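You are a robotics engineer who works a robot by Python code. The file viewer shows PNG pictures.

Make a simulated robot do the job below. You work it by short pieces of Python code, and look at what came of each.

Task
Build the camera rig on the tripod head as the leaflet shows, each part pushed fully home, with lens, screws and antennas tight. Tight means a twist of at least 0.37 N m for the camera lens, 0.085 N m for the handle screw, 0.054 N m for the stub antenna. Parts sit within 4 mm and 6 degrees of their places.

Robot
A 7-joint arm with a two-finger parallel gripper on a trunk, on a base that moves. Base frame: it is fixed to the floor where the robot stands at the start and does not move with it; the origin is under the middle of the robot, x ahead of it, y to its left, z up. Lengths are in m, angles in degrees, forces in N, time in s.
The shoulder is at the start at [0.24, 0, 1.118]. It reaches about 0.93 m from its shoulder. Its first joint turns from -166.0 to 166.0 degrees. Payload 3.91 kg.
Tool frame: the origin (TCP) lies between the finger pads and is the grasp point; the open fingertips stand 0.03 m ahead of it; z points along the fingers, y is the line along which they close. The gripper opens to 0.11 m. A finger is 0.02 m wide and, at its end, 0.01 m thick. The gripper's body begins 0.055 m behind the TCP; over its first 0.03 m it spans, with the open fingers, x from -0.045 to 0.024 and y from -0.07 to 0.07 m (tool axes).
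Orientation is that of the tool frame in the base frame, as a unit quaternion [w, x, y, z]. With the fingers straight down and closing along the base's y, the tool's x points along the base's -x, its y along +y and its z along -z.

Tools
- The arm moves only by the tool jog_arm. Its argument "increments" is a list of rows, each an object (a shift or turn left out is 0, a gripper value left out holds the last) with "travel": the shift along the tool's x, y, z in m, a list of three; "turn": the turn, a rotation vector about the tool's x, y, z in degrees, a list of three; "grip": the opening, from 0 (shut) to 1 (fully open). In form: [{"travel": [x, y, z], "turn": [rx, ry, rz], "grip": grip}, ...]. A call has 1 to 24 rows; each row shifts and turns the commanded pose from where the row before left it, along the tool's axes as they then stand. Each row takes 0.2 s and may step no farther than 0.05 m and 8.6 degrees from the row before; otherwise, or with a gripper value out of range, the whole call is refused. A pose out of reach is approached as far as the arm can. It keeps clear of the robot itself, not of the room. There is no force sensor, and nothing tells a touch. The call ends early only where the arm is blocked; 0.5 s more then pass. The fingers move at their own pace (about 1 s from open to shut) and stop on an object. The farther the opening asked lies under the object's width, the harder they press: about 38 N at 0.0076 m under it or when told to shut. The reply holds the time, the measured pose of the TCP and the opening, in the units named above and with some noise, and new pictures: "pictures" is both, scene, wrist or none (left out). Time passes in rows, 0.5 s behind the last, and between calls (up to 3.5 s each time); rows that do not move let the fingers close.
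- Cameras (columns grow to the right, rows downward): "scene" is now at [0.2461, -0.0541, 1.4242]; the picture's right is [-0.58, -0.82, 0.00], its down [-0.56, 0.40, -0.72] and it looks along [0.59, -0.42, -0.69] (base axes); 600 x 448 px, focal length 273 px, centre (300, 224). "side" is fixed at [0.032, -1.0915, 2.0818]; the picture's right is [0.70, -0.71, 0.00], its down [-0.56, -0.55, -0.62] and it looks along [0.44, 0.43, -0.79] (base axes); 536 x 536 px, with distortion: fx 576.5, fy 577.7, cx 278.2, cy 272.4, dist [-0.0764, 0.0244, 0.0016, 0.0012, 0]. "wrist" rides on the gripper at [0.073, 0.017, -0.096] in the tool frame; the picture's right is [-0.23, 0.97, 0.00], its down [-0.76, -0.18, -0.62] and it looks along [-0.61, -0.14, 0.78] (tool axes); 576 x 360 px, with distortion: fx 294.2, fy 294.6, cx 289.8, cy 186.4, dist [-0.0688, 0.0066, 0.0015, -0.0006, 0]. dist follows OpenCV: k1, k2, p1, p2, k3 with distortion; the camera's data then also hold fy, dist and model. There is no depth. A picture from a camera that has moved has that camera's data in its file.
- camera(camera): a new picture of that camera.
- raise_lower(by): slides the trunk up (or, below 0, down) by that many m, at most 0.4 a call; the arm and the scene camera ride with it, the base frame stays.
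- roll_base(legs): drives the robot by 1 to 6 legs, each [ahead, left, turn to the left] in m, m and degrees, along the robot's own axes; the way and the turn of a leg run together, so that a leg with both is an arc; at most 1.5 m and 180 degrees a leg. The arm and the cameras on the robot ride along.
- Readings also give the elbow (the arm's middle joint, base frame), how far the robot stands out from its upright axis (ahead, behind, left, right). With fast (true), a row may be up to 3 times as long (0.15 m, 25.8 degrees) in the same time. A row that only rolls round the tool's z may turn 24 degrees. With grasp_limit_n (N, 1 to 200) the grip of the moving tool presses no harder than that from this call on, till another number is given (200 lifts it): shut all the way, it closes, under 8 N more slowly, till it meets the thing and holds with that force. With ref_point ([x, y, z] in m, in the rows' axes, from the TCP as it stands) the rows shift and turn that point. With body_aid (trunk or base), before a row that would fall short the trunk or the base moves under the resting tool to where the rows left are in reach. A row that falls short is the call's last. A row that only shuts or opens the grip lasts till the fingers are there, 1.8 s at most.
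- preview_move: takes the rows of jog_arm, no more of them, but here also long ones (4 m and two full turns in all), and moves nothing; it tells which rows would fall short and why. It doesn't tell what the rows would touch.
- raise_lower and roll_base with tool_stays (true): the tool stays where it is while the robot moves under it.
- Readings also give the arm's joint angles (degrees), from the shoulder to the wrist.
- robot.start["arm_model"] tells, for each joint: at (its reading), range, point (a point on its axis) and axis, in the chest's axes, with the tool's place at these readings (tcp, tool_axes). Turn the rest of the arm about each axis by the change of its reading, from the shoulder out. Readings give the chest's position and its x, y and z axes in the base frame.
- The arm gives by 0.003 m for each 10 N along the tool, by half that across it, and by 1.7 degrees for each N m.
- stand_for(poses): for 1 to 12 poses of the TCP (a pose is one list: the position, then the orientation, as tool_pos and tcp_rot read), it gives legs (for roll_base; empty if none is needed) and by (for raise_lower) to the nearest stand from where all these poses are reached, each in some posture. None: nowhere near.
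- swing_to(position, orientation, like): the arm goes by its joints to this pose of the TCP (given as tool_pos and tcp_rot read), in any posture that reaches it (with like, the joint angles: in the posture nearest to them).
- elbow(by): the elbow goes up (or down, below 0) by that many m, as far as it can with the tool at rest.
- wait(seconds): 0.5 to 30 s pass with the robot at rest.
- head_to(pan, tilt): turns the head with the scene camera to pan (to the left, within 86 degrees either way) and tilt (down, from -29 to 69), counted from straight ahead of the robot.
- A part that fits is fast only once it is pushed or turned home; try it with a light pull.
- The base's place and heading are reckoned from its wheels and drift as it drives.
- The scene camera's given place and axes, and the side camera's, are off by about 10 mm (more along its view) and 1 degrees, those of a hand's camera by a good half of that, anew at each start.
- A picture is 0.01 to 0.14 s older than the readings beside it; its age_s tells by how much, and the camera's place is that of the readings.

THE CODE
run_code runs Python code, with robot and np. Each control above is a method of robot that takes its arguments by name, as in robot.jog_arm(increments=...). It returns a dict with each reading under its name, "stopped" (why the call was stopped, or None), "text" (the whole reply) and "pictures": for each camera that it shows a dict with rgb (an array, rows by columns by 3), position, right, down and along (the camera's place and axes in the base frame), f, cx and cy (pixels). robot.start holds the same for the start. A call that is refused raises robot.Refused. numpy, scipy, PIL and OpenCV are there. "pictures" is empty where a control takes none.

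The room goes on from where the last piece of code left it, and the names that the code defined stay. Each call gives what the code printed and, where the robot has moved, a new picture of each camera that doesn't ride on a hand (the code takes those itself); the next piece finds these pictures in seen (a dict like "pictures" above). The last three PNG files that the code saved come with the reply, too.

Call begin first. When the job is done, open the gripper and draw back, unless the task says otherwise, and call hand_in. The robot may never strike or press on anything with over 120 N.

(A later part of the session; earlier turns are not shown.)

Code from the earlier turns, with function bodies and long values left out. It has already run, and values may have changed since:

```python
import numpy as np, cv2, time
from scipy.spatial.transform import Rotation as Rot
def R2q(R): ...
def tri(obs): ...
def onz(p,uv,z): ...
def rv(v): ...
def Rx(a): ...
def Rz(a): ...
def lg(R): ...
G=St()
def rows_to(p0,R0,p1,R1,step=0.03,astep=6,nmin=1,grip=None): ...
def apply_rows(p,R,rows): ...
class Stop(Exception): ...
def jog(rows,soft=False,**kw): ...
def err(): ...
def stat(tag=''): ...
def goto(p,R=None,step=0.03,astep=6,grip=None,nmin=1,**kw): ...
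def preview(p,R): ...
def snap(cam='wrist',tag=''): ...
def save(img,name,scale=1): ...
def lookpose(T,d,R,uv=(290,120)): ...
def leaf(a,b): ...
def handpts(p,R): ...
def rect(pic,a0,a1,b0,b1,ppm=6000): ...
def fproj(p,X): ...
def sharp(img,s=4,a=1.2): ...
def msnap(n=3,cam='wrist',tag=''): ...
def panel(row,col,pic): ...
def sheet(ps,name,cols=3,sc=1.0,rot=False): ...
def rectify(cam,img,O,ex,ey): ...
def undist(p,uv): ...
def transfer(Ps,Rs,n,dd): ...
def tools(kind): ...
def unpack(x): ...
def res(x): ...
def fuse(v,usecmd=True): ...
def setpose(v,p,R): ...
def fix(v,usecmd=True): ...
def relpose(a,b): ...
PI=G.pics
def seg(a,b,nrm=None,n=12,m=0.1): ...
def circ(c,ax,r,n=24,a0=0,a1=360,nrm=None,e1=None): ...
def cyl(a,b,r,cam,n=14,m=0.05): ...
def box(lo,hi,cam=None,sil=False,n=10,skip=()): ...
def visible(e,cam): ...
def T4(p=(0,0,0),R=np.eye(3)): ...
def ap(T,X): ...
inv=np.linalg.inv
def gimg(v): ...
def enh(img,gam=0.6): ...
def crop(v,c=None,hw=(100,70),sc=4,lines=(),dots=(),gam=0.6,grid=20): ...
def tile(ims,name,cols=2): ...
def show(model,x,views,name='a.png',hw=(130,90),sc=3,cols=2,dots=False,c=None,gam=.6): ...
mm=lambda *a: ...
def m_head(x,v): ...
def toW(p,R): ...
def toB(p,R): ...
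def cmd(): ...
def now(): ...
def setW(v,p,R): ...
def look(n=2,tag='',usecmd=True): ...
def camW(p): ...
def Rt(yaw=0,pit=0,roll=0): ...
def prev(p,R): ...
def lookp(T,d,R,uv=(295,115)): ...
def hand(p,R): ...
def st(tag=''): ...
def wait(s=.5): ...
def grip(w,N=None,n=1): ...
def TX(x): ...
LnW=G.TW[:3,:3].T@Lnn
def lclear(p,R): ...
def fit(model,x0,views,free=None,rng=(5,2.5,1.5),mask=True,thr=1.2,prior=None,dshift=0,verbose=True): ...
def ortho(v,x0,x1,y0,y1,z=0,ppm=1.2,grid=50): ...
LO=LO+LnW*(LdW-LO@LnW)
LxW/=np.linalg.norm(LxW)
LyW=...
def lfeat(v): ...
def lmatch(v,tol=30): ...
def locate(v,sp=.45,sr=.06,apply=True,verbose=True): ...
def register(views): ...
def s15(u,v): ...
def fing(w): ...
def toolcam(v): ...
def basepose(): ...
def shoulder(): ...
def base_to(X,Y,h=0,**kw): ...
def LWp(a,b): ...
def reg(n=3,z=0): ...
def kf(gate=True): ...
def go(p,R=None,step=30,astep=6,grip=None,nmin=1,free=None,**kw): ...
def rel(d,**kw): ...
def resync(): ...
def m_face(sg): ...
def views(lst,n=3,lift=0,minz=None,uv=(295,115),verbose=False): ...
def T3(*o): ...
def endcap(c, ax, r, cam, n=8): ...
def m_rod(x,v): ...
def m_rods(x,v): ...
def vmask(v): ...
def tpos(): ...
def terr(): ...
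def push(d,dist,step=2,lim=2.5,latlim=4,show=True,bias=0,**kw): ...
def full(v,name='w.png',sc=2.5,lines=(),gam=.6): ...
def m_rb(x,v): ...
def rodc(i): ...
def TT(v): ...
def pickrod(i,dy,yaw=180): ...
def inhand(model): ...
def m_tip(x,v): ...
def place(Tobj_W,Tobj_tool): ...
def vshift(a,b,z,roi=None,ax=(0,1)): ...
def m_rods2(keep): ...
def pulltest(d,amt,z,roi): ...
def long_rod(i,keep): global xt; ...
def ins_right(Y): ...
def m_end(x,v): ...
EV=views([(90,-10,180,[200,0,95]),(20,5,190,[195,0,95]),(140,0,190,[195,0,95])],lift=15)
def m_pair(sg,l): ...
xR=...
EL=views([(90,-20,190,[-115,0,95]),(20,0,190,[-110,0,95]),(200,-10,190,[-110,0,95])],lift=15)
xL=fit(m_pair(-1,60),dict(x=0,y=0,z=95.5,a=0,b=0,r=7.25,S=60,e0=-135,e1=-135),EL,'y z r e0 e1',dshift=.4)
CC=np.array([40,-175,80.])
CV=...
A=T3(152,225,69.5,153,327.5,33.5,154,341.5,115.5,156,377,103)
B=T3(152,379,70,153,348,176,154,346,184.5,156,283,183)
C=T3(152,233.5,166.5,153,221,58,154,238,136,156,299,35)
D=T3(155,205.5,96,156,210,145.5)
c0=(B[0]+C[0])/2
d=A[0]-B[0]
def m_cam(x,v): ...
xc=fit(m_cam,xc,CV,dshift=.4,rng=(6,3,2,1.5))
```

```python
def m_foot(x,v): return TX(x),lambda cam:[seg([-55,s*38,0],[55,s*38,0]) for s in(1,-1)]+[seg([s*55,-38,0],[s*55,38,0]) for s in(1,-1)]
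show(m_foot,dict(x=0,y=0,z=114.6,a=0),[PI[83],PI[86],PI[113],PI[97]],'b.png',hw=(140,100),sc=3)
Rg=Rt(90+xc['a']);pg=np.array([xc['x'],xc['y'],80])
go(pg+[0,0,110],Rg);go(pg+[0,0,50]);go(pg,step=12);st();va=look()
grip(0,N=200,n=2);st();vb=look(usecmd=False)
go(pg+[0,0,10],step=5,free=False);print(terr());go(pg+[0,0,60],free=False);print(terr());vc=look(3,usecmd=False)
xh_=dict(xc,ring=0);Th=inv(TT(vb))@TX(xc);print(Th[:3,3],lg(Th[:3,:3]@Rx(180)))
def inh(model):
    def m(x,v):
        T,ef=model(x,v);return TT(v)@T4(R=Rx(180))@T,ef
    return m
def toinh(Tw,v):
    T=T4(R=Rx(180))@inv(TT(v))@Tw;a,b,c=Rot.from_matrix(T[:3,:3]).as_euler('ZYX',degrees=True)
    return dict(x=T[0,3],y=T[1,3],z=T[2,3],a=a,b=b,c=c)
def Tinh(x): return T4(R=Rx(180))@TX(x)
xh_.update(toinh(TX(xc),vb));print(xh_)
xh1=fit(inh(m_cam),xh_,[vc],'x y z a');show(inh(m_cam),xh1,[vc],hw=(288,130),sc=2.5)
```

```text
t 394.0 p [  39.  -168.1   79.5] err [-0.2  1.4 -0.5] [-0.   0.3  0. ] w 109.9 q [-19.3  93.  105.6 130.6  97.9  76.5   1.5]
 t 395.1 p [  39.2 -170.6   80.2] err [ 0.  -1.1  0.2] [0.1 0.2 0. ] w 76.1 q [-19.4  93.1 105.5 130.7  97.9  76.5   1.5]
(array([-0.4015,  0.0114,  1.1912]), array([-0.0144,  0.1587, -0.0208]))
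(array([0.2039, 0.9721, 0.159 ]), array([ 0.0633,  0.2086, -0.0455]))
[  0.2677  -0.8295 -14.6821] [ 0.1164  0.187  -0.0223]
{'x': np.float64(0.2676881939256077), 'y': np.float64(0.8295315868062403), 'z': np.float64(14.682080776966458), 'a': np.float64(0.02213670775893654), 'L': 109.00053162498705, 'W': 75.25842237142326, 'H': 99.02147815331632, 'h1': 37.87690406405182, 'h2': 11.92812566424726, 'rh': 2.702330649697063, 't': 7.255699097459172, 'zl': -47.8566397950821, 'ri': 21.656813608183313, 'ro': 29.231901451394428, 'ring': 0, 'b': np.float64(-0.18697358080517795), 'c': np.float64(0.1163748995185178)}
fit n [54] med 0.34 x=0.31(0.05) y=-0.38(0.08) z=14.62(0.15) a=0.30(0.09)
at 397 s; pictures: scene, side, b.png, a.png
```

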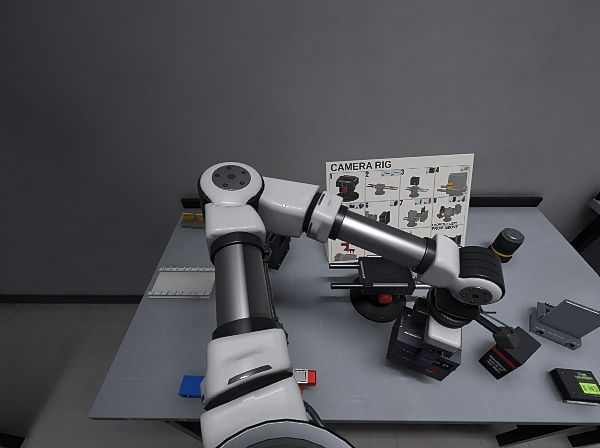

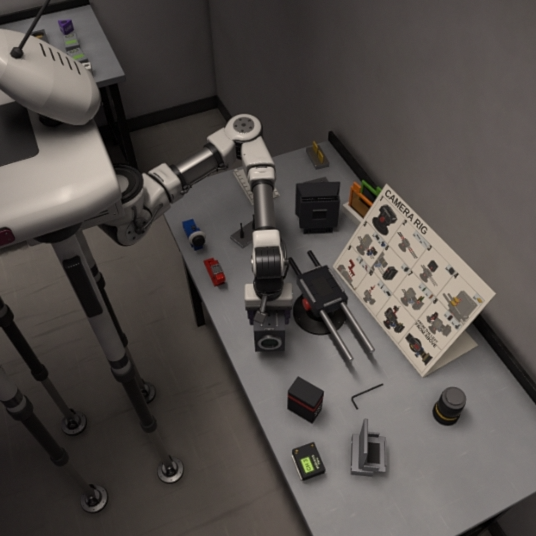

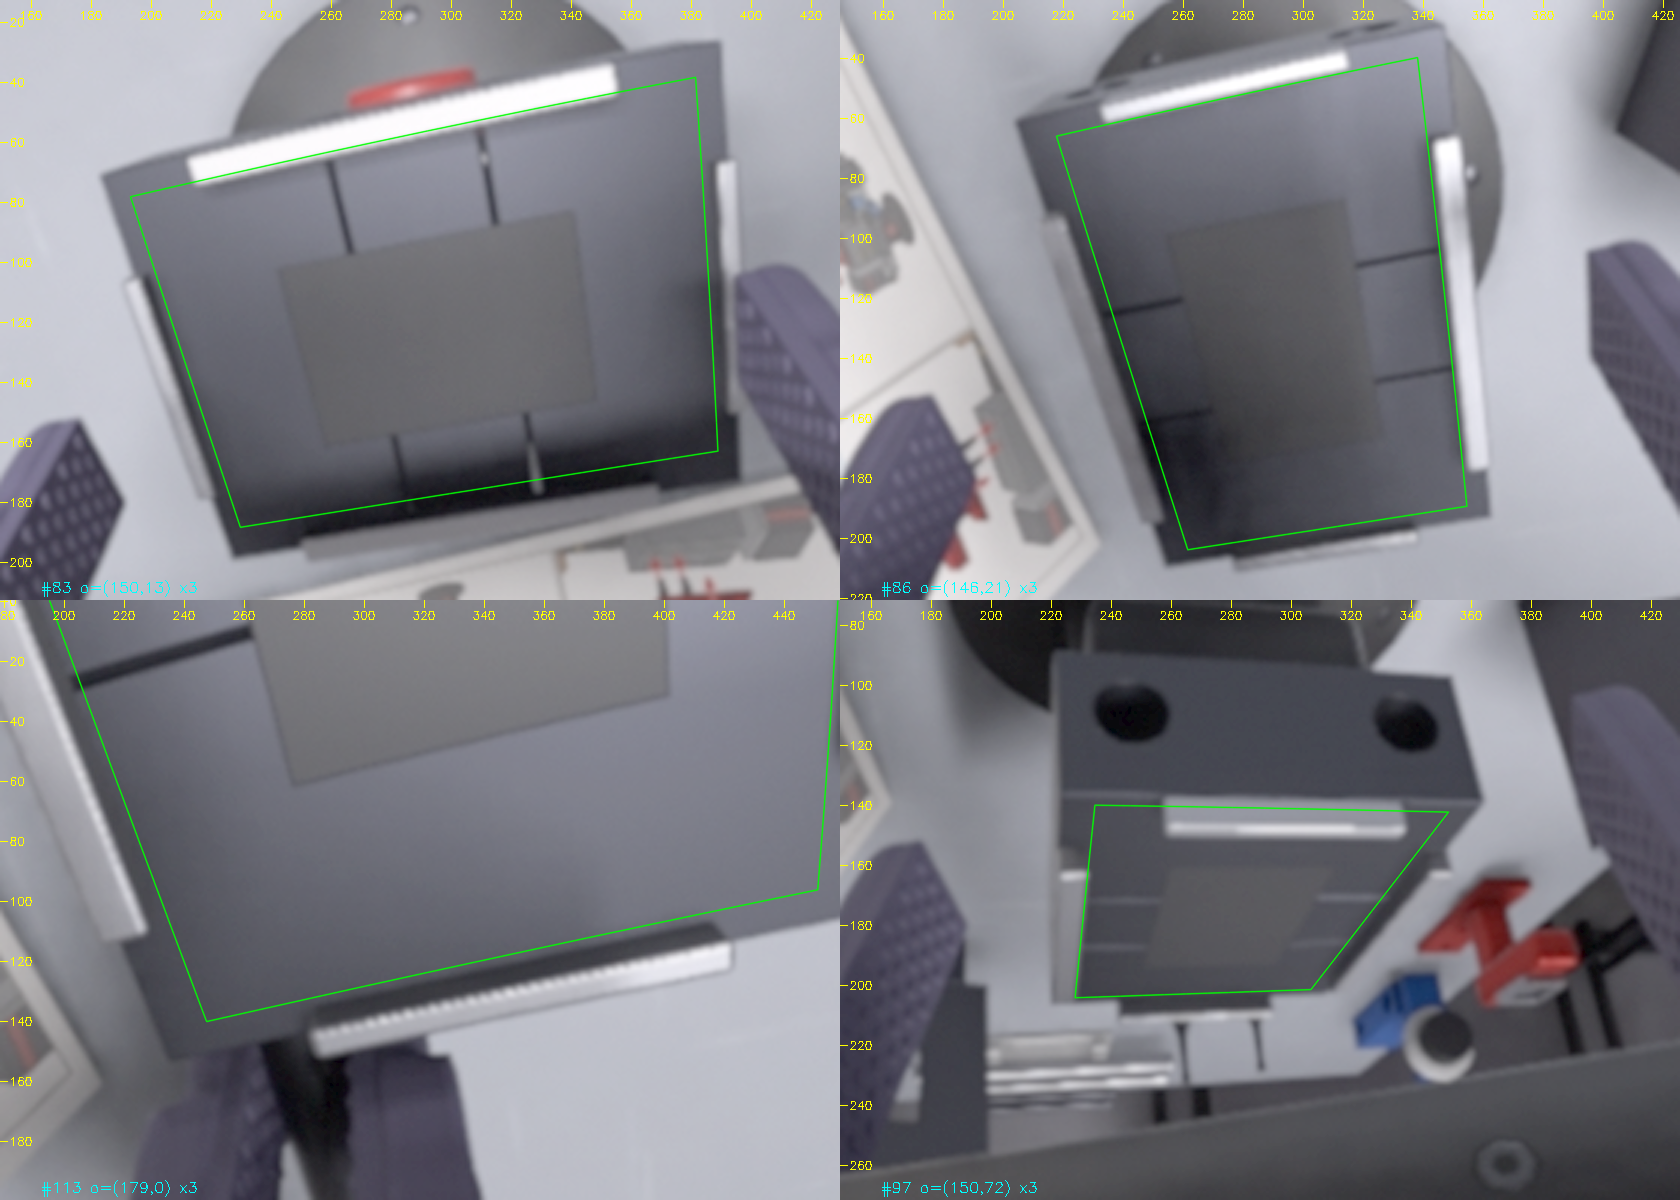

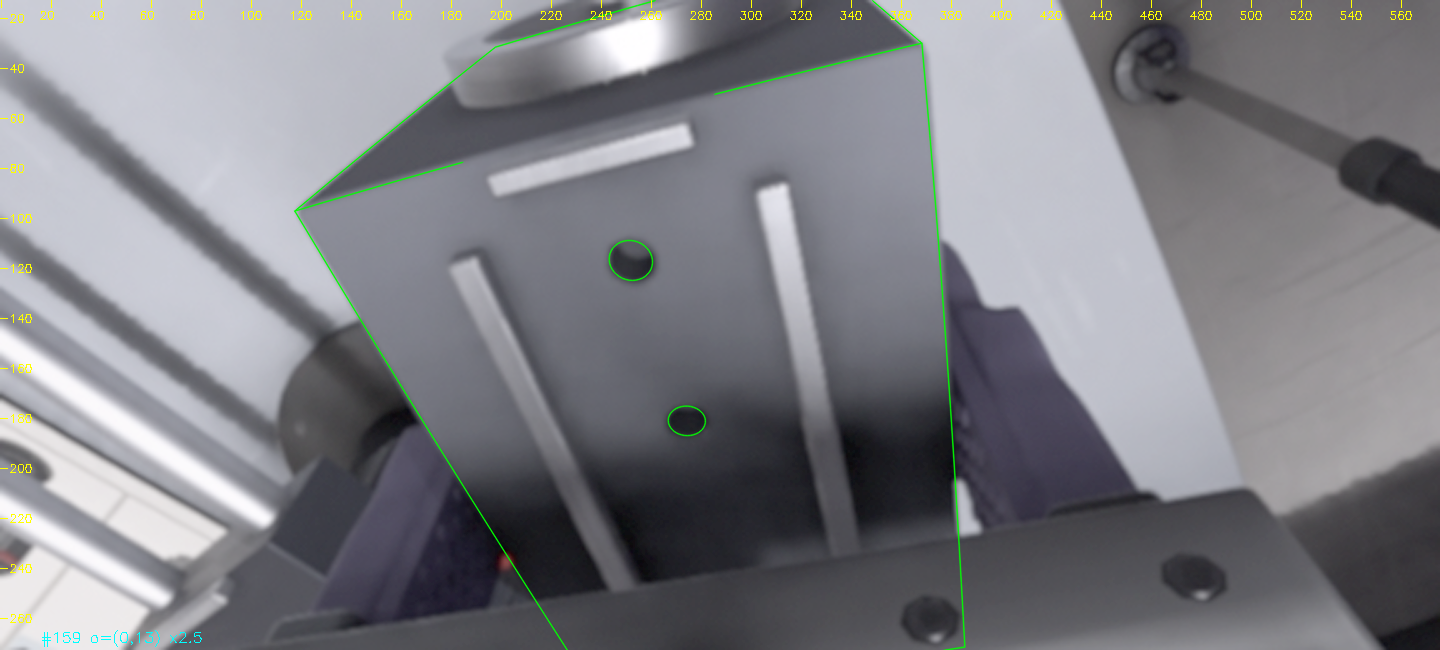

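```python
xh1['a']=0.15
p,R=place(T4([0,0,214.6]),Tinh(xh1));print(p,lg(R@Rt(90).T))
go(G.p*[1,1,0]+[0,0,250]);go([0,-60,250],R);go(p+[0,0,45]);go(p+[0,0,25],step=10);go(p+[0,0,12],step=5);print(terr())
ok=push([0,0,-1],22,step=2,lim=6.5)
v=look(usecmd=False);print((TT(v)@Tinh(xh1))[:3,3]);full(v,sc=2)
```

```text
[ -0.3534   0.3545 199.9811] [-0.1166  0.1868 -0.1502]
(array([-0.352 , -0.2003,  0.9863]), array([-0.0903,  0.1076, -0.2992]))
s 2.0 at [ -0.9  -0.2 210.9] lag 0.9 lat [-0.6 -0.6  0. ] rot [-0.2  0.1 -0.2] w 76.1
s 4.0 at [ -1.8   0.6 207.9] lag -0.1 lat [-1.5  0.3  0. ] rot [-0.1  0.2 -0.2] w 76.1
s 6.0 at [ -0.8   1.  207.1] lag 1.1 lat [-0.4  0.6  0. ] rot [-0.1  0.1 -0.2] w 76.1
s 8.0 at [ -0.9   1.  204.2] lag 0.2 lat [-0.5  0.7  0. ] rot [-0.2  0.1 -0.3] w 76.1
s 10.0 at [  0.4   1.7 202.7] lag 0.7 lat [0.7 1.4 0. ] rot [-0.2  0.1 -0.2] w 76.1
s 12.0 at [ -0.4   0.8 200.6] lag 0.6 lat [-0.1  0.5  0. ] rot [-0.1  0.1 -0.2] w 76.1
s 14.0 at [ -1.3   0.9 200.7] lag 2.7 lat [-0.9  0.5  0. ] rot [ 0.2  0.  -0.2] w 76.1
s 16.0 at [ -1.3   0.9 200.7] lag 4.7 lat [-0.9  0.6  0. ] rot [ 0.1 -0.  -0.3] w 76.1
s 18.0 at [ -1.2   0.8 200.6] lag 6.7 lat [-0.9  0.5  0. ] rot [ 0.2  0.  -0.3] w 76.1
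[ -0.8928   0.4267 215.2527]
at 408 s; pictures: scene, side, w.png
```

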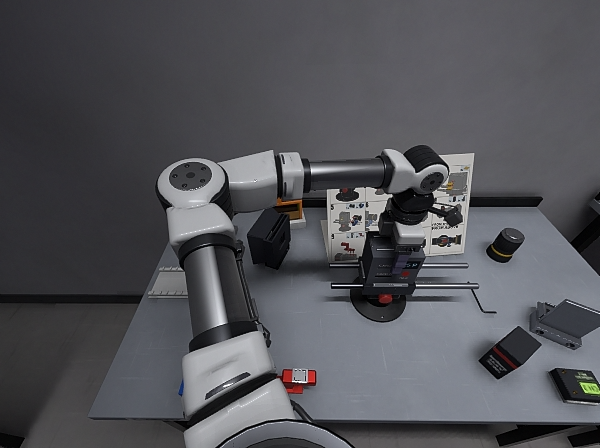

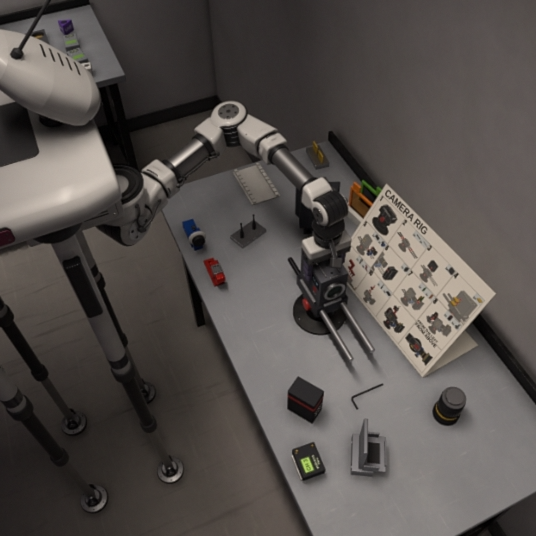

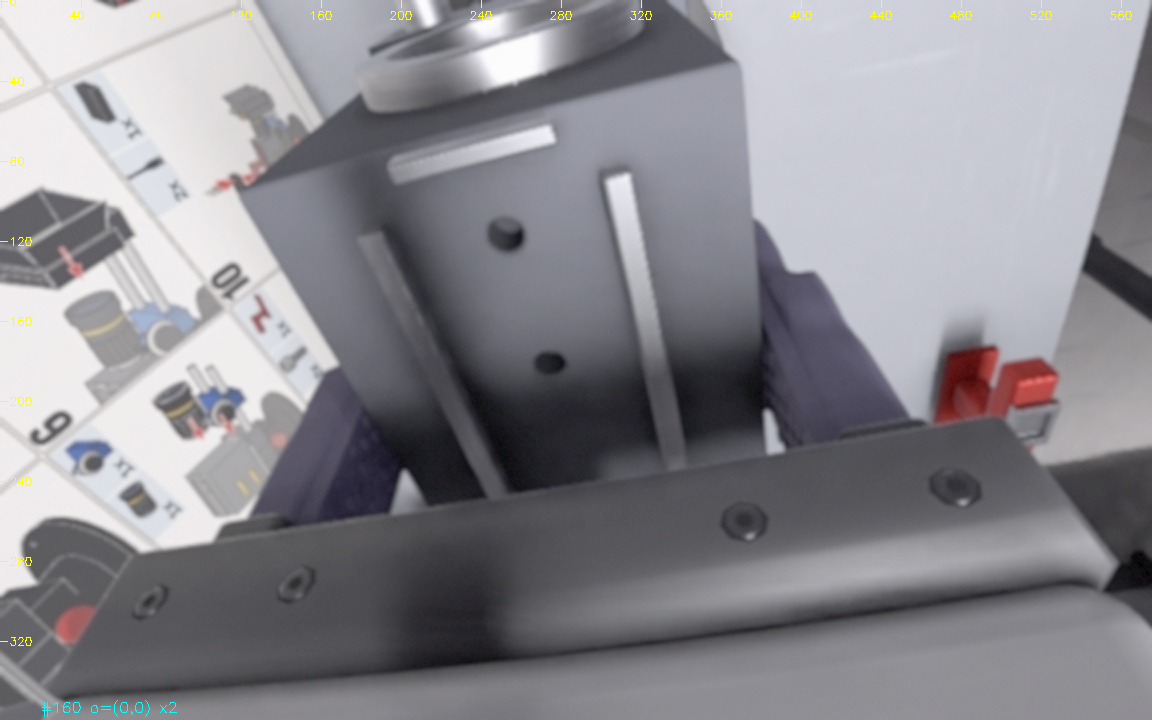

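```python
push([0,0,-1],3,step=3,lim=11)
pulltest([0,0,-1],5,0,(0,200,-200,200))
```

```text
s 3.0 at [ -1.2   0.8 200.7] lag 9.7 lat [-0.9  0.4  0. ] rot [ 0.2  0.  -0.3] w 76.1
pull 5 moved [ 1.2 -0.3 -0. ] seen [ 0.07 -0.08  0.  ]
at 411 s; pictures: scene, side
```

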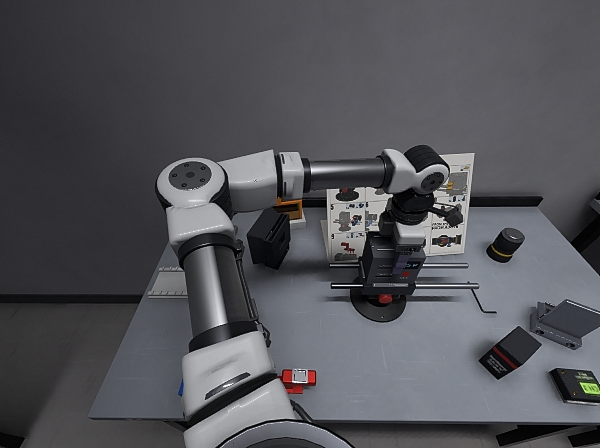

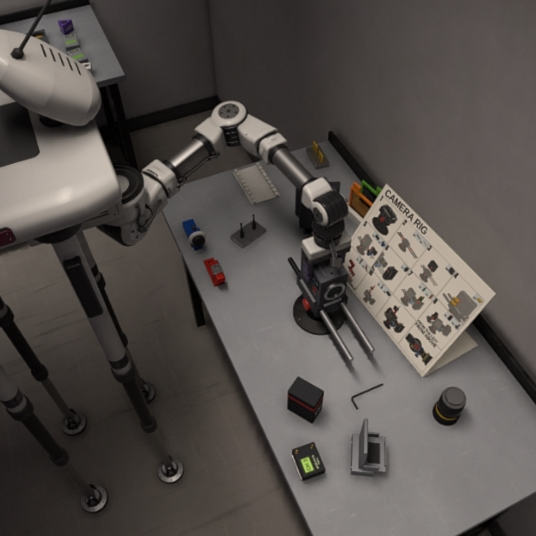

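```python
grip(110,n=2);rel([0,0,90],step=15);go([0,-90,300],Rt(40,15))
SC=np.array([-20,-38,170.])
SV=views([(25,35,190,SC),(10,25,190,SC),(55,30,210,SC)],lift=0,verbose=True)
tile([crop(v,(295,115),(140,110),3) for v in SV],'a.png',2)
```

```text
kf: large error [-2.   2.3 13.4 -3.1 -1.7  0.6]
 t 418.4 p [  3.  -79.2 240.5] err [-1.3 -2.7 13.3] [ 2.9 -2.3  0.5] w 108.1 q [-19.5 113.5  93.2 133.6 101.1  97.3  40.2]
kf: large error [ 0.8 -2.   4.6 -1.8 -0.5  0.2]
 t 420.0 p [ -6.8 -69.5 238.9] err [1.6 1.5 4.7] [ 1.  -1.2  0.2] w 110.0 q [-30.  109.   87.4 134.1  98.6  88.2  64.1]
kf: large error [-5.9 -1.5  2.5 -0.4  0.2 -1.2]
 t 422.3 p [ 31.9 -71.8 244.9] err [ 3.5 -4.9  2.4] [ 0.  -0.4 -1.2] w 109.3 q [-10.9 112.   95.  116.3  84.2 103.3  24.1]
at 422 s; pictures: scene, side, a.png
```

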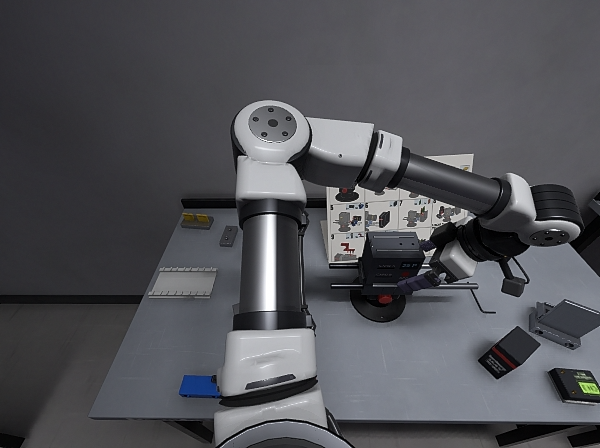

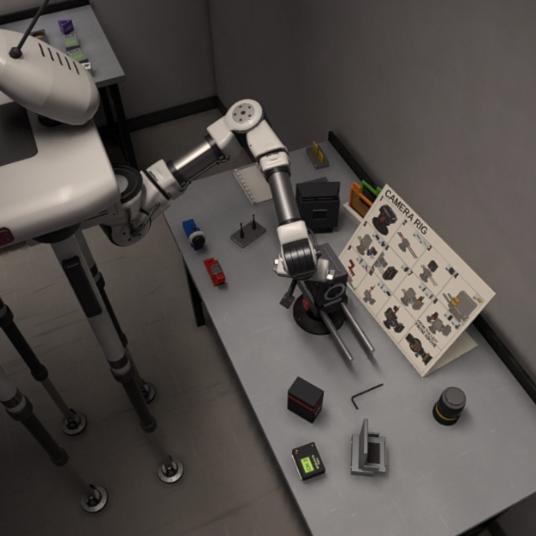

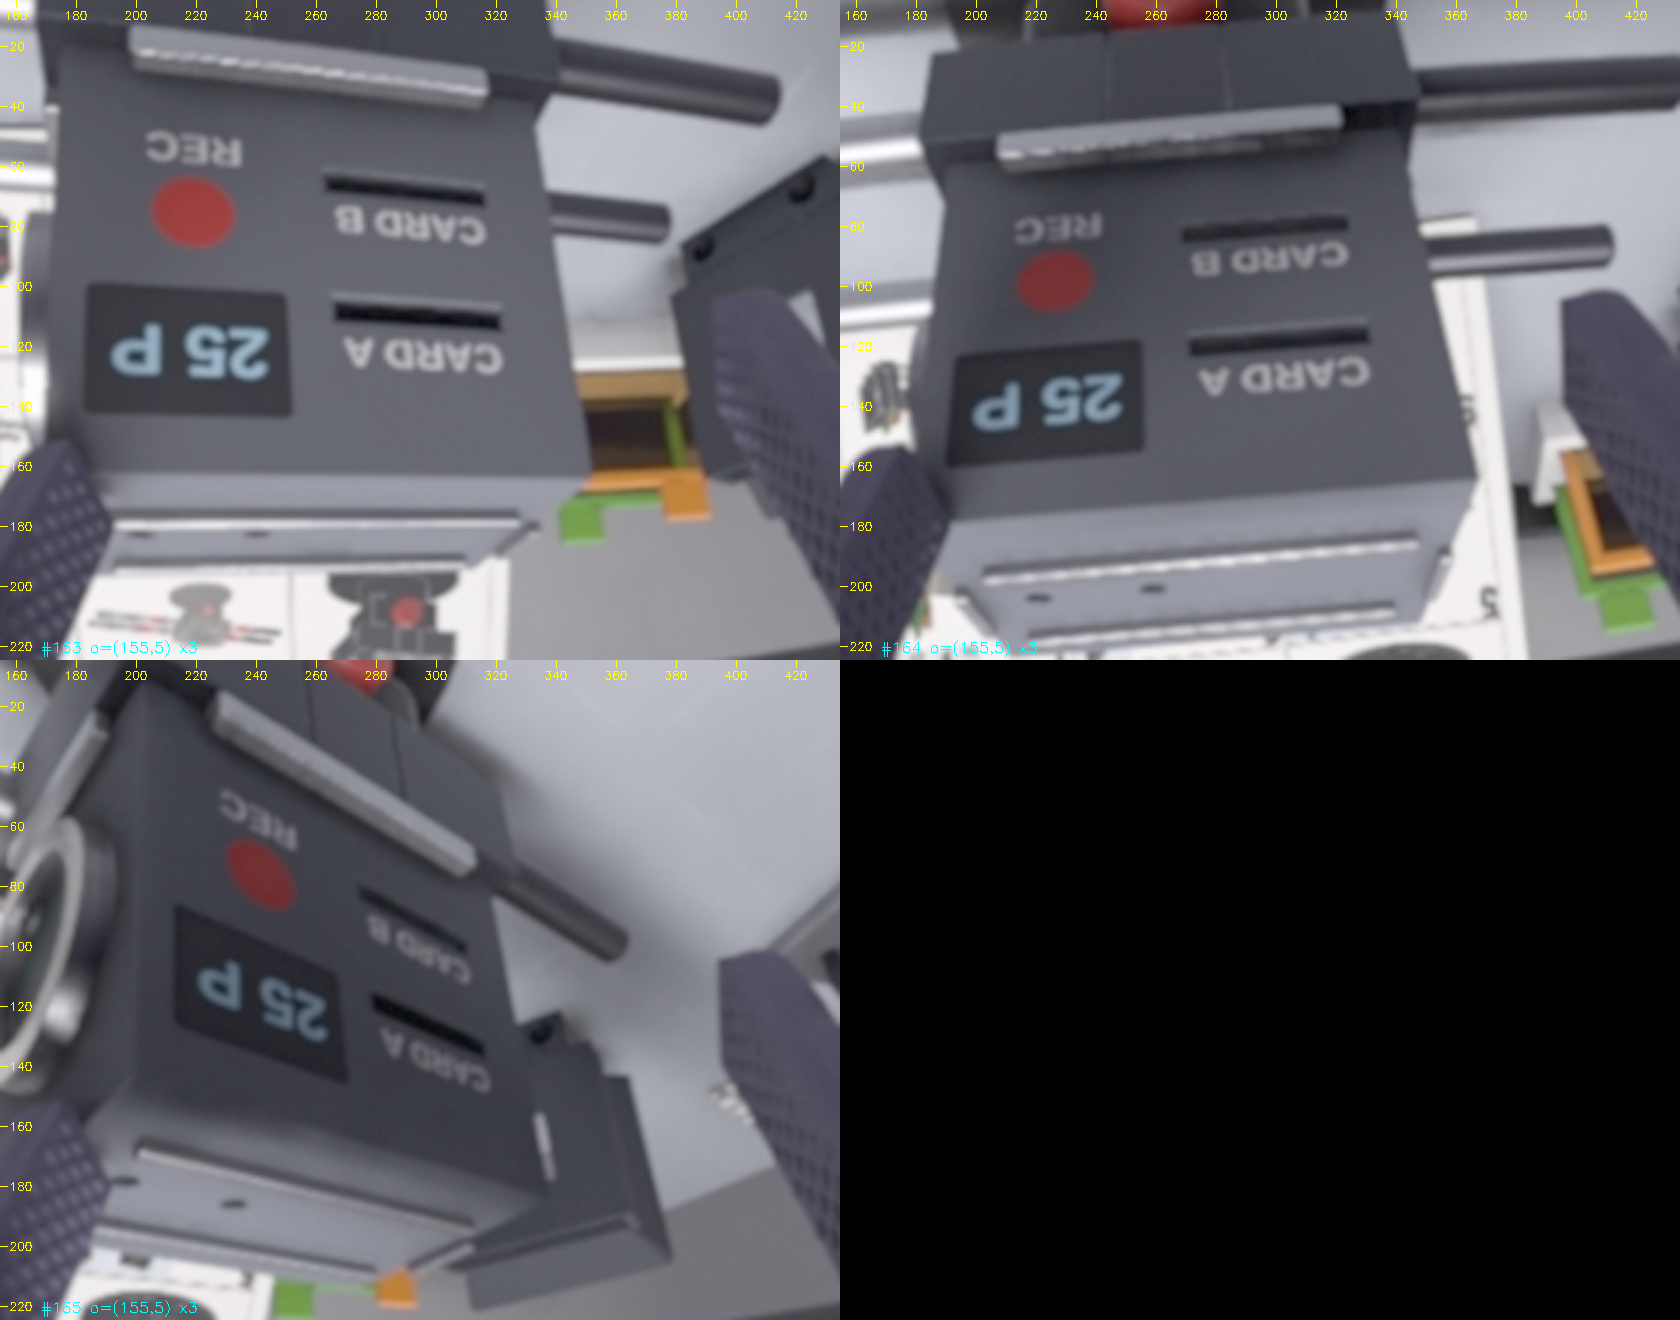

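```python
go(G.p+[25,-35,25],free=False,step=10);st()
OB={}
def ob(name,lo,hi,T=None): OB[name]=(inv(T) if T is not None else np.eye(4),np.array(lo,float),np.array(hi,float))
def obc(name,x,y,a,L,W,H,z0=-4.5): ob(name,[-L/2,-W/2,z0],[L/2,W/2,z0+H],T4([x,y,0],Rz(a)))
ob('table',[-660,-285,-40],[660,365,-4.5]);ob('wall',[-3000,385,-800],[3000,600,2000]);ob('lip',[-660,350,-5],[660,385,30])
ob('head',[-60,-45,80],[60,45,122]);ob('neck',[-40,-52,-4],[40,40,80]);ob('foot',[-75,-75,-5],[75,75,6])
ob('body',[-55,-38,114],[55,38,218]);ob('ring',[55,-30,137],[63,30,197])
for s,n in((1,'f'),(-1,'n')):
    ob('rodR'+n,[59,s*30-7.5,88],[216,s*30+7.5,103]);ob('rodL'+n,[-135,s*30-7.5,88],[-59,s*30+7.5,103])
TL=np.eye(4);TL[:3,:3]=np.c_[LxW,LyW,np.cross(LxW,LyW)];TL[:3,3]=LO;sg=np.sign(np.cross(LxW,LyW)@LnW)
ob('leaflet',[10,-5,min(0,-sg*120)],[445,305,max(0,-sg*120)],TL)
obc('matte',-312,135,-20,80,150,150);obc('filters',-272,285,0,135,60,125);obc('cards',-585,278,0,115,45,48);obc('screws',-455,208,0,48,95,28)
obc('rack',-544,41,0,172,102,22);obc('ants',-350,-78,20,62,100,75);obc('ff',-415,-232,0,130,50,90);obc('handle',-250,-225,0,130,35,75)
obc('battery',240,-160,45,85,55,105);obc('rx',375,-213,0,78,62,35);obc('bplate',408,-75,-30,92,80,130);obc('lens',395,152,0,66,66,100);obc('key',280,5,0,36,95,6)
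def gridbox(lo,hi,s):
    ax=[np.linspace(a,b,max(2,int(np.ceil((b-a)/s))+1)) for a,b in zip(lo,hi)];P=np.stack(np.meshgrid(*ax,indexing='ij'),-1).reshape(-1,3)
    return P[(np.isclose(P,lo)|np.isclose(P,hi)).any(1)]
_th=np.radians(np.arange(0,360,20))
PALM=np.vstack([gridbox([-45,-70,-85],[24,70,-55],9),gridbox([-48,-72,-122],[30,72,-85],14)]+[np.c_[52*np.cos(_th),52*np.sin(_th),np.full(len(_th),z)] for z in range(-255,-120,18)])
WCAM=np.vstack([gridbox([56,-6,-135],[106,48,-80],10),gridbox([30,5,-165],[95,35,-125],12)])
def fingers(w):
    F=[]
    for s in(1,-1):
        for lo,hi in(([-10,w/2,8],[10,w/2+10,30]),([-10.5,w/2,-15],[10.5,w/2+16,8]),([-12,w/2,-55],[12,w/2+20,-15])):F.append(gridbox(lo,hi,4)*[1,s,1])
    return np.vstack(F)
G.held=None
def sdist(P,name):
    Ti,lo,hi=OB[name];Q=ap(Ti,P);d=np.maximum(lo-Q,Q-hi)
    return (np.linalg.norm(np.maximum(d,0),axis=1)+np.minimum(d.max(1),0)).min()
def clear(p,R,w=None,ign=(),held=True):
    w=G.last['gripper_width']*1000 if w is None else w;out=[]
    parts=[('fing',fingers(w)),('palm',PALM),('wcam',WCAM)]+([('held',G.held)] if held and G.held is not None else [])
    for pn,P in parts:
        X=P@R.T+p;c=X.mean(0);rad=np.linalg.norm(X-c,axis=1).max()
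        for n in OB:
            if n in ign or pn+':'+n in ign or pn+':*' in ign: continue
            if sdist(c[None],n)>rad+60: continue
            out.append((round(sdist(X,n),1),pn,n))
    return sorted(out)[:3]
def pathclear(p,R,w=None,ign=(),p0=None,R0=None):
    p0=G.p if p0 is None else p0;R0=G.R if R0 is None else R0;wv=lg(R0.T@R);n=int(max(np.linalg.norm(p-p0)/12,np.linalg.norm(wv)/5))+1;best=(999,'','',0)
    for k in range(1,n+1):
        c=clear(p0+(p-p0)*k/n,R0@rv(wv*k/n),w,ign)
        if c and c[0][0]<best[0]: best=c[0]+(round(k/n,2),)
    return best
_go=go;G.ign=()
def go(p,R=None,ign=(),m=5,**kw):
    p=np.array(p,float);R=G.R if R is None else R
    if isinstance(ign,str): ign=ign.split()
    ws=[None] if kw.get('grip') is None else [None,kw['grip']*110]
    for w in ws:
        c=pathclear(p,R,w,tuple(ign)+tuple(G.ign))
        if c[0]<m: raise Stop('too near %s going to %s'%(c,p.round(1)))
    return _go(p,R,**kw)
def views(lst,n=3,lift=0,uv=(295,115),verbose=False,m=12):
    out=[]
    for yaw,pit,d,T in lst:
        R=Rt(yaw,pit)
        for k in range(12):
            p=lookp(T,d+8*k,R,uv);c=clear(p,R)
            if not c or c[0][0]>=m: break
        else: print('no room',yaw,pit,c);continue
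        t=prev(p,R)
        if 'every row' not in t: print(yaw,pit,p,t[:150]);continue
        for L in (0,20,40,70,110):
            if L<lift: continue
            u=np.array([0,0,L])
            if pathclear(p+u,R,p0=G.p+u)[0]>=m-2 and pathclear(p,R,p0=p+u,R0=R)[0]>=m-4:break
        else: print('no path',yaw,pit);continue
        if L: rel(u,m=0);go(p+u,R)
        go(p,R);wait();out.append(look(n))
        if verbose: st('d=%d'%(d+8*k))
    return out
t0=time.time();print(clear(G.p,G.R),[clear(*toW(*v['cmd']),110) for v in SV],time.time()-t0)
```

```text
t 423.7 p [  54.  -103.3  268.9] err [ 0.6 -1.5  1.4] [-0.1 -0.1  0.2] w 110.1 q [ -6.4 113.9  92.5 115.8  78.6 106.3  18.9]
[(np.float64(30.6), 'fing', 'body'), (np.float64(47.8), 'fing', 'ring'), (np.float64(115.6), 'palm', 'body')] [[(np.float64(-8.6), 'fing', 'body'), (np.float64(6.7), 'fing', 'ring'), (np.float64(70.4), 'palm', 'body')], [(np.float64(0.3), 'fing', 'body'), (np.float64(16.8), 'fing', 'ring'), (np.float64(78.8), 'palm', 'body')], [(np.float64(-3.1), 'fing', 'body'), (np.float64(14.6), 'fing', 'ring'), (np.float64(73.8), 'palm', 'body')]] 0.04373812675476074
at 424 s; pictures: scene, side
```

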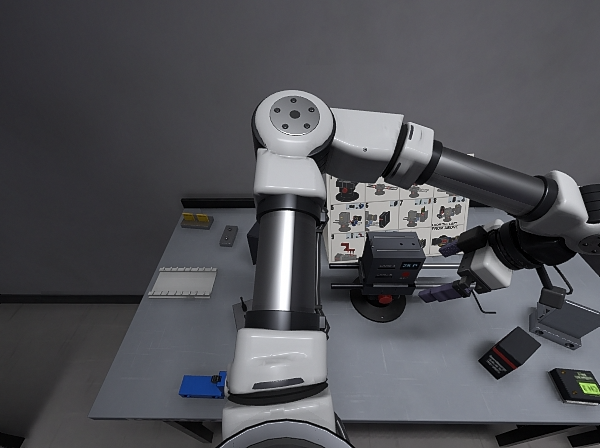

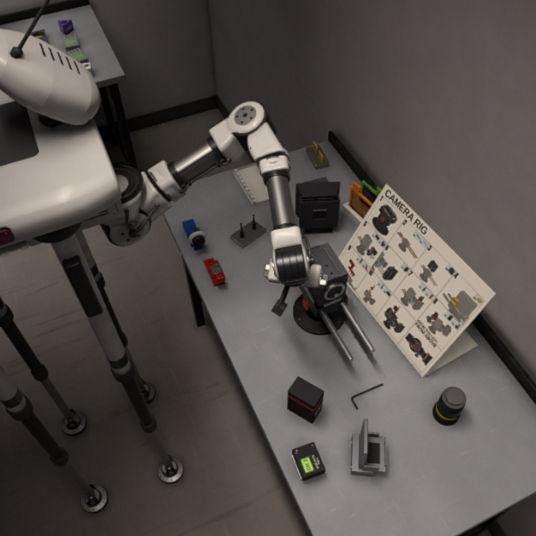

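```python
for v in SV: fix(v,False);setW(v,*toW(v['tp'],v['tR']))
SV2=views([(30,40,200,SC),(90,40,200,[63,0,167]),(115,30,200,[63,0,167]),(90,-15,190,[10,0,215])],verbose=True)
xc2=dict(xc,x=0,y=0,z=214.8,a=0,b=0,c=0)
def m_cam2(x,v):
    T,ef=m_cam(x,v)
    def e2(cam):
        E=[e for e in ef(cam) if e['P'][:,2].max()>-95]
        if cam[1]<-100:
            for z in(x['zA'],x['zB']):
                y=-x['W']/2;a,b=x['xs']-x['ws']/2,x['xs']+x['ws']/2;h=x['hs']/2
                E+=[seg([a,y,z+h],[b,y,z+h]),seg([a,y,z-h],[a,y,z+h],n=3,m=.3),seg([b,y,z-h],[b,y,z+h],n=3,m=.3)]
        return E
    return T,e2
print([tri([(SV[0],a),(SV[1],b)]) for a,b in [((266,111),(271,123)),((321.5,114.5),(331,118)),((263,67.5),(269,85)),((316,73),(324,81))]])
xc2.update(xs=-22,ws=33,hs=4.5,zA=-36,zB=-64)
xc2=fit(m_cam2,xc2,SV+SV2,'x y z a b c t zl ri ro xs ws zA zB',dshift=.45);show(m_cam2,xc2,[SV[0],SV[1]]+SV2,hw=(120,110),sc=2.5,cols=3)
```

```text
d=224 t 425.8 p [  22.6 -106.2  237.6] err [-0.2  0.1 -0.1] [ 0.1  0.1 -0.1] w 110.1 q [ -9.5 115.3  96.6 131.3  95.4 103.2  31.6]
d=200 t 430.3 p [122.    6.  224.2] err [ 0.1  1.  -0.2] [-0.2  0.1  0.1] w 110.1 q [ 16.4 108.8 116.2  69.6  71.  112.8  13.5]
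d=200 t 432.3 p [103.9  25.7 233.6] err [-0.6  0.9 -0.1] [ 0.1  0.1 -0.1] w 110.1 q [  8.8 108.7 111.9  67.   61.6 108.4  -4.3]
d=190 t 435.0 p [ -5.    6.7 287.7] err [-0.2  1.1  1.3] [-0.1  0.1  0.1] w 110.1 q [-37.3 102.8  80.8 109.9  70.6  79.7  16.2]
[(array([ -1.6363, -35.2682, 179.8944]), array([0.5063, 0.5063])), (array([-39.2449, -35.0463, 179.8667]), array([0.6698, 0.6698])), (array([ -1.8244, -34.1815, 146.3758]), array([0.487, 0.487])), (array([-39.4726, -34.1268, 146.7284]), array([0.4625, 0.4625]))]
fit n [93, 93, 95, 101, 104, 107, 55] med 0.23 x=0.65(0.25) y=0.08(0.25) z=215.68(0.22) a=-0.20(0.06) b=0.20(0.06) c=0.10(0.07) t=7.72(0.38) zl=-47.56(0.26) ri=21.73(0.08) ro=29.18(0.11) xs=-22.51(0.16) ws=31.77(0.28) zA=-36.28(0.10) zB=-64.67(0.14)
 shifts [[-0.1, -0.1, -0.4], [1.2, -0.0, -0.1], [-0.0, 0.8, -0.1], [0.0, -0.5, 1.4], [0.2, 0.8, -0.1], [-0.1, -0.1, 0.2], [-0.8, -0.3, -0.0]]
at 435 s; pictures: scene, side, a.png
```

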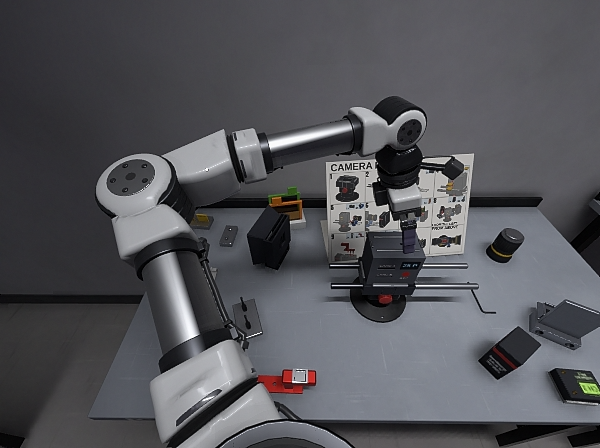

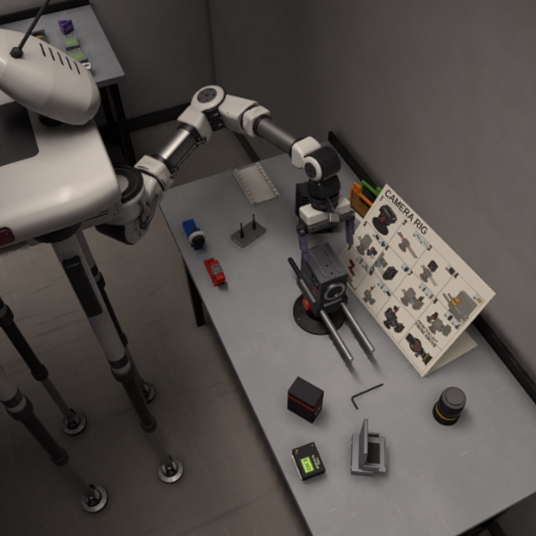

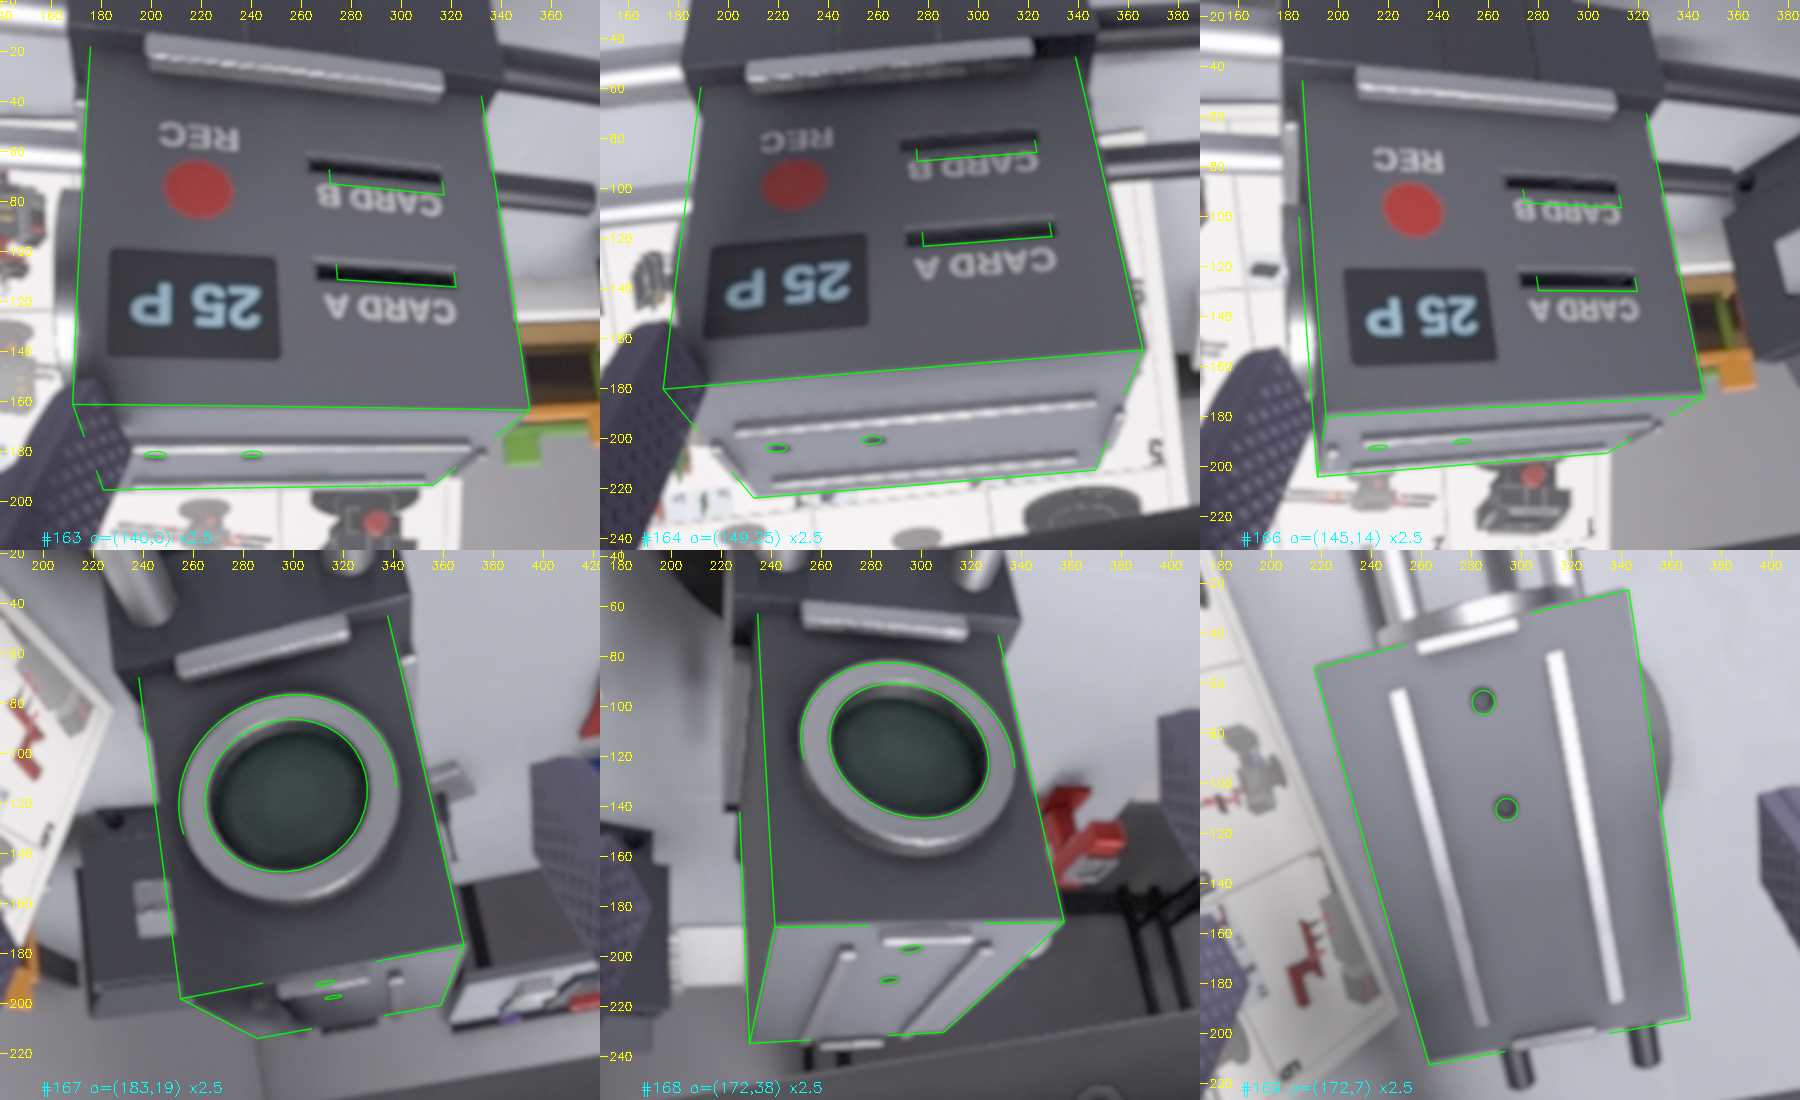

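```python
xc2.update(xs=-20,ws=36.5,hs=5.5,zA=-37,zB=-69)
xc2=fit(m_cam2,xc2,SV+SV2,'x y z a b c t zl ri ro xs ws zA zB',dshift=.45,rng=(2.5,1.5,1.5))
def m_slots(x,v):
    def ef(cam):
        E=[]
        for z in(x['zA'],x['zB']):
            y=-x['W']/2;a,b=x['xs']-x['ws']/2,x['xs']+x['ws']/2;h=x['hs']/2
            E+=[seg([a,y,z+h],[b,y,z+h]),seg([a,y,z-h],[b,y,z-h]),seg([a,y,z-h],[a,y,z+h],n=3,m=.3),seg([b,y,z-h],[b,y,z+h],n=3,m=.3)]
        return E
    return TX(x),ef
show(m_slots,xc2,[SV[0],SV[1],SV2[0]],hw=(45,40),sc=7,cols=3,gam=.5)
tile([crop(v,[-20,-38,162],(45,40),7,gam=.5) for v in [SV[0],SV[1],SV2[0]]],'b.png',3)
```

```text
fit n [90, 100, 98, 101, 106, 108, 55] med 0.20 x=0.58(0.27) y=-0.01(0.25) z=215.66(0.23) a=-0.20(0.06) b=0.18(0.06) c=0.16(0.07) t=7.78(0.38) zl=-47.51(0.25) ri=21.72(0.08) ro=29.17(0.11) xs=-19.81(0.09) ws=37.16(0.13) zA=-36.79(0.10) zB=-68.58(0.13)
 shifts [[-0.2, 0.1, -0.6], [1.1, -0.0, -0.2], [0.3, 0.3, 0.1], [-0.0, -0.3, 1.2], [0.2, 0.7, -0.1], [-0.2, -0.1, 0.2], [-0.9, -0.3, -0.0]]
at 435 s; pictures: a.png, b.png
```

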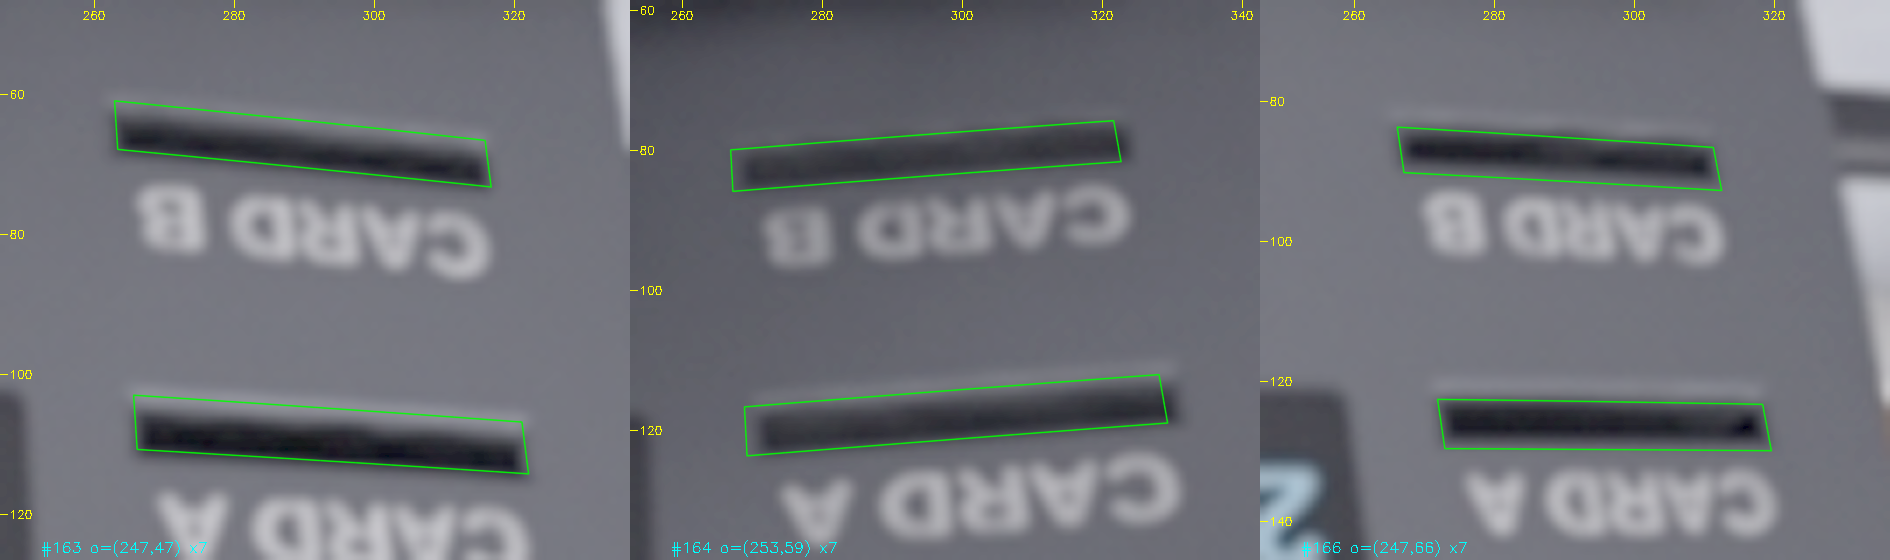

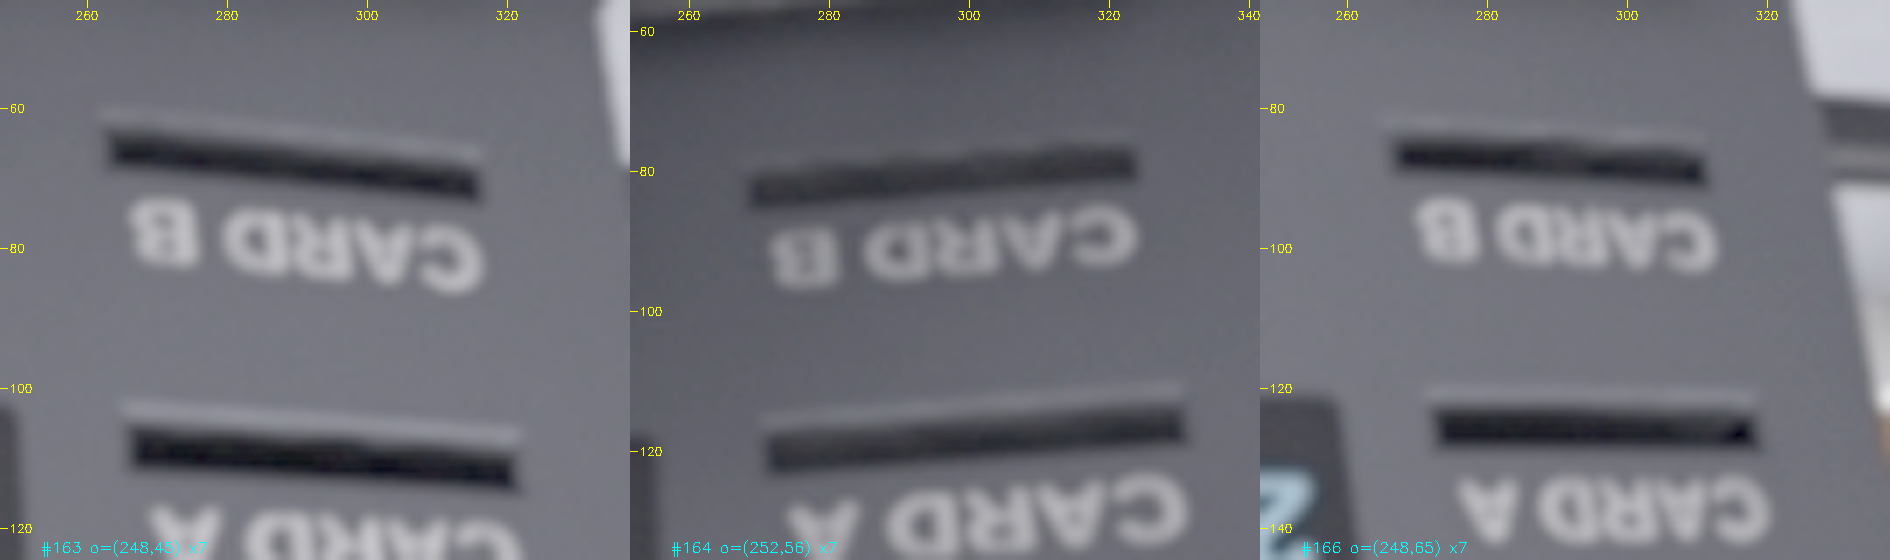

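```python
for i,uv in [(153,(374,6)),(153,(423,108)),(159,(424,15)),(159,(496,208)),(160,(572,5)),(160,(527,180))]: print(onz(PI[i],uv,-4.5))
sdv=camW(seen['side'])
for uv in[(170,470),(143,392),(94,498),(73,423)]: print(onz(sdv,uv,-740))
def bp(p,R):
    pb,Rb=toB(np.array(p,float),R);return [*map(float,pb),*R2q(Rb)]
Rins=Rt(0,90,-90);print(Rins)
print(robot.stand_for(poses=[bp([-605,285,60],Rt(90)),bp([-605,285,130],Rt(90)),bp([-20,-90,178],Rins)])['text'])
```

```text
[  65.2335 -279.8681   -4.5   ]
[ -49.4857 -277.448    -4.5   ]
[  14.6285 -279.3679   -4.5   ]
[-227.4519 -277.0732   -4.5   ]
[ -13.3262 -275.9466   -4.5   ]
[-229.8479 -280.0463   -4.5   ]
[ -40.7947 -550.2863 -740.    ]
[-380.9688 -557.8224 -740.    ]
[ -48.144  -830.1194 -740.    ]
[-358.9352 -842.4978 -740.    ]
[[ 1. -0.  0.]
 [-0. -0.  1.]
 [-0. -1. -0.]]
legs: [[0.225, 0.075, 0.0]]
by: 0.0
at 435 s; pictures: scene, side
```

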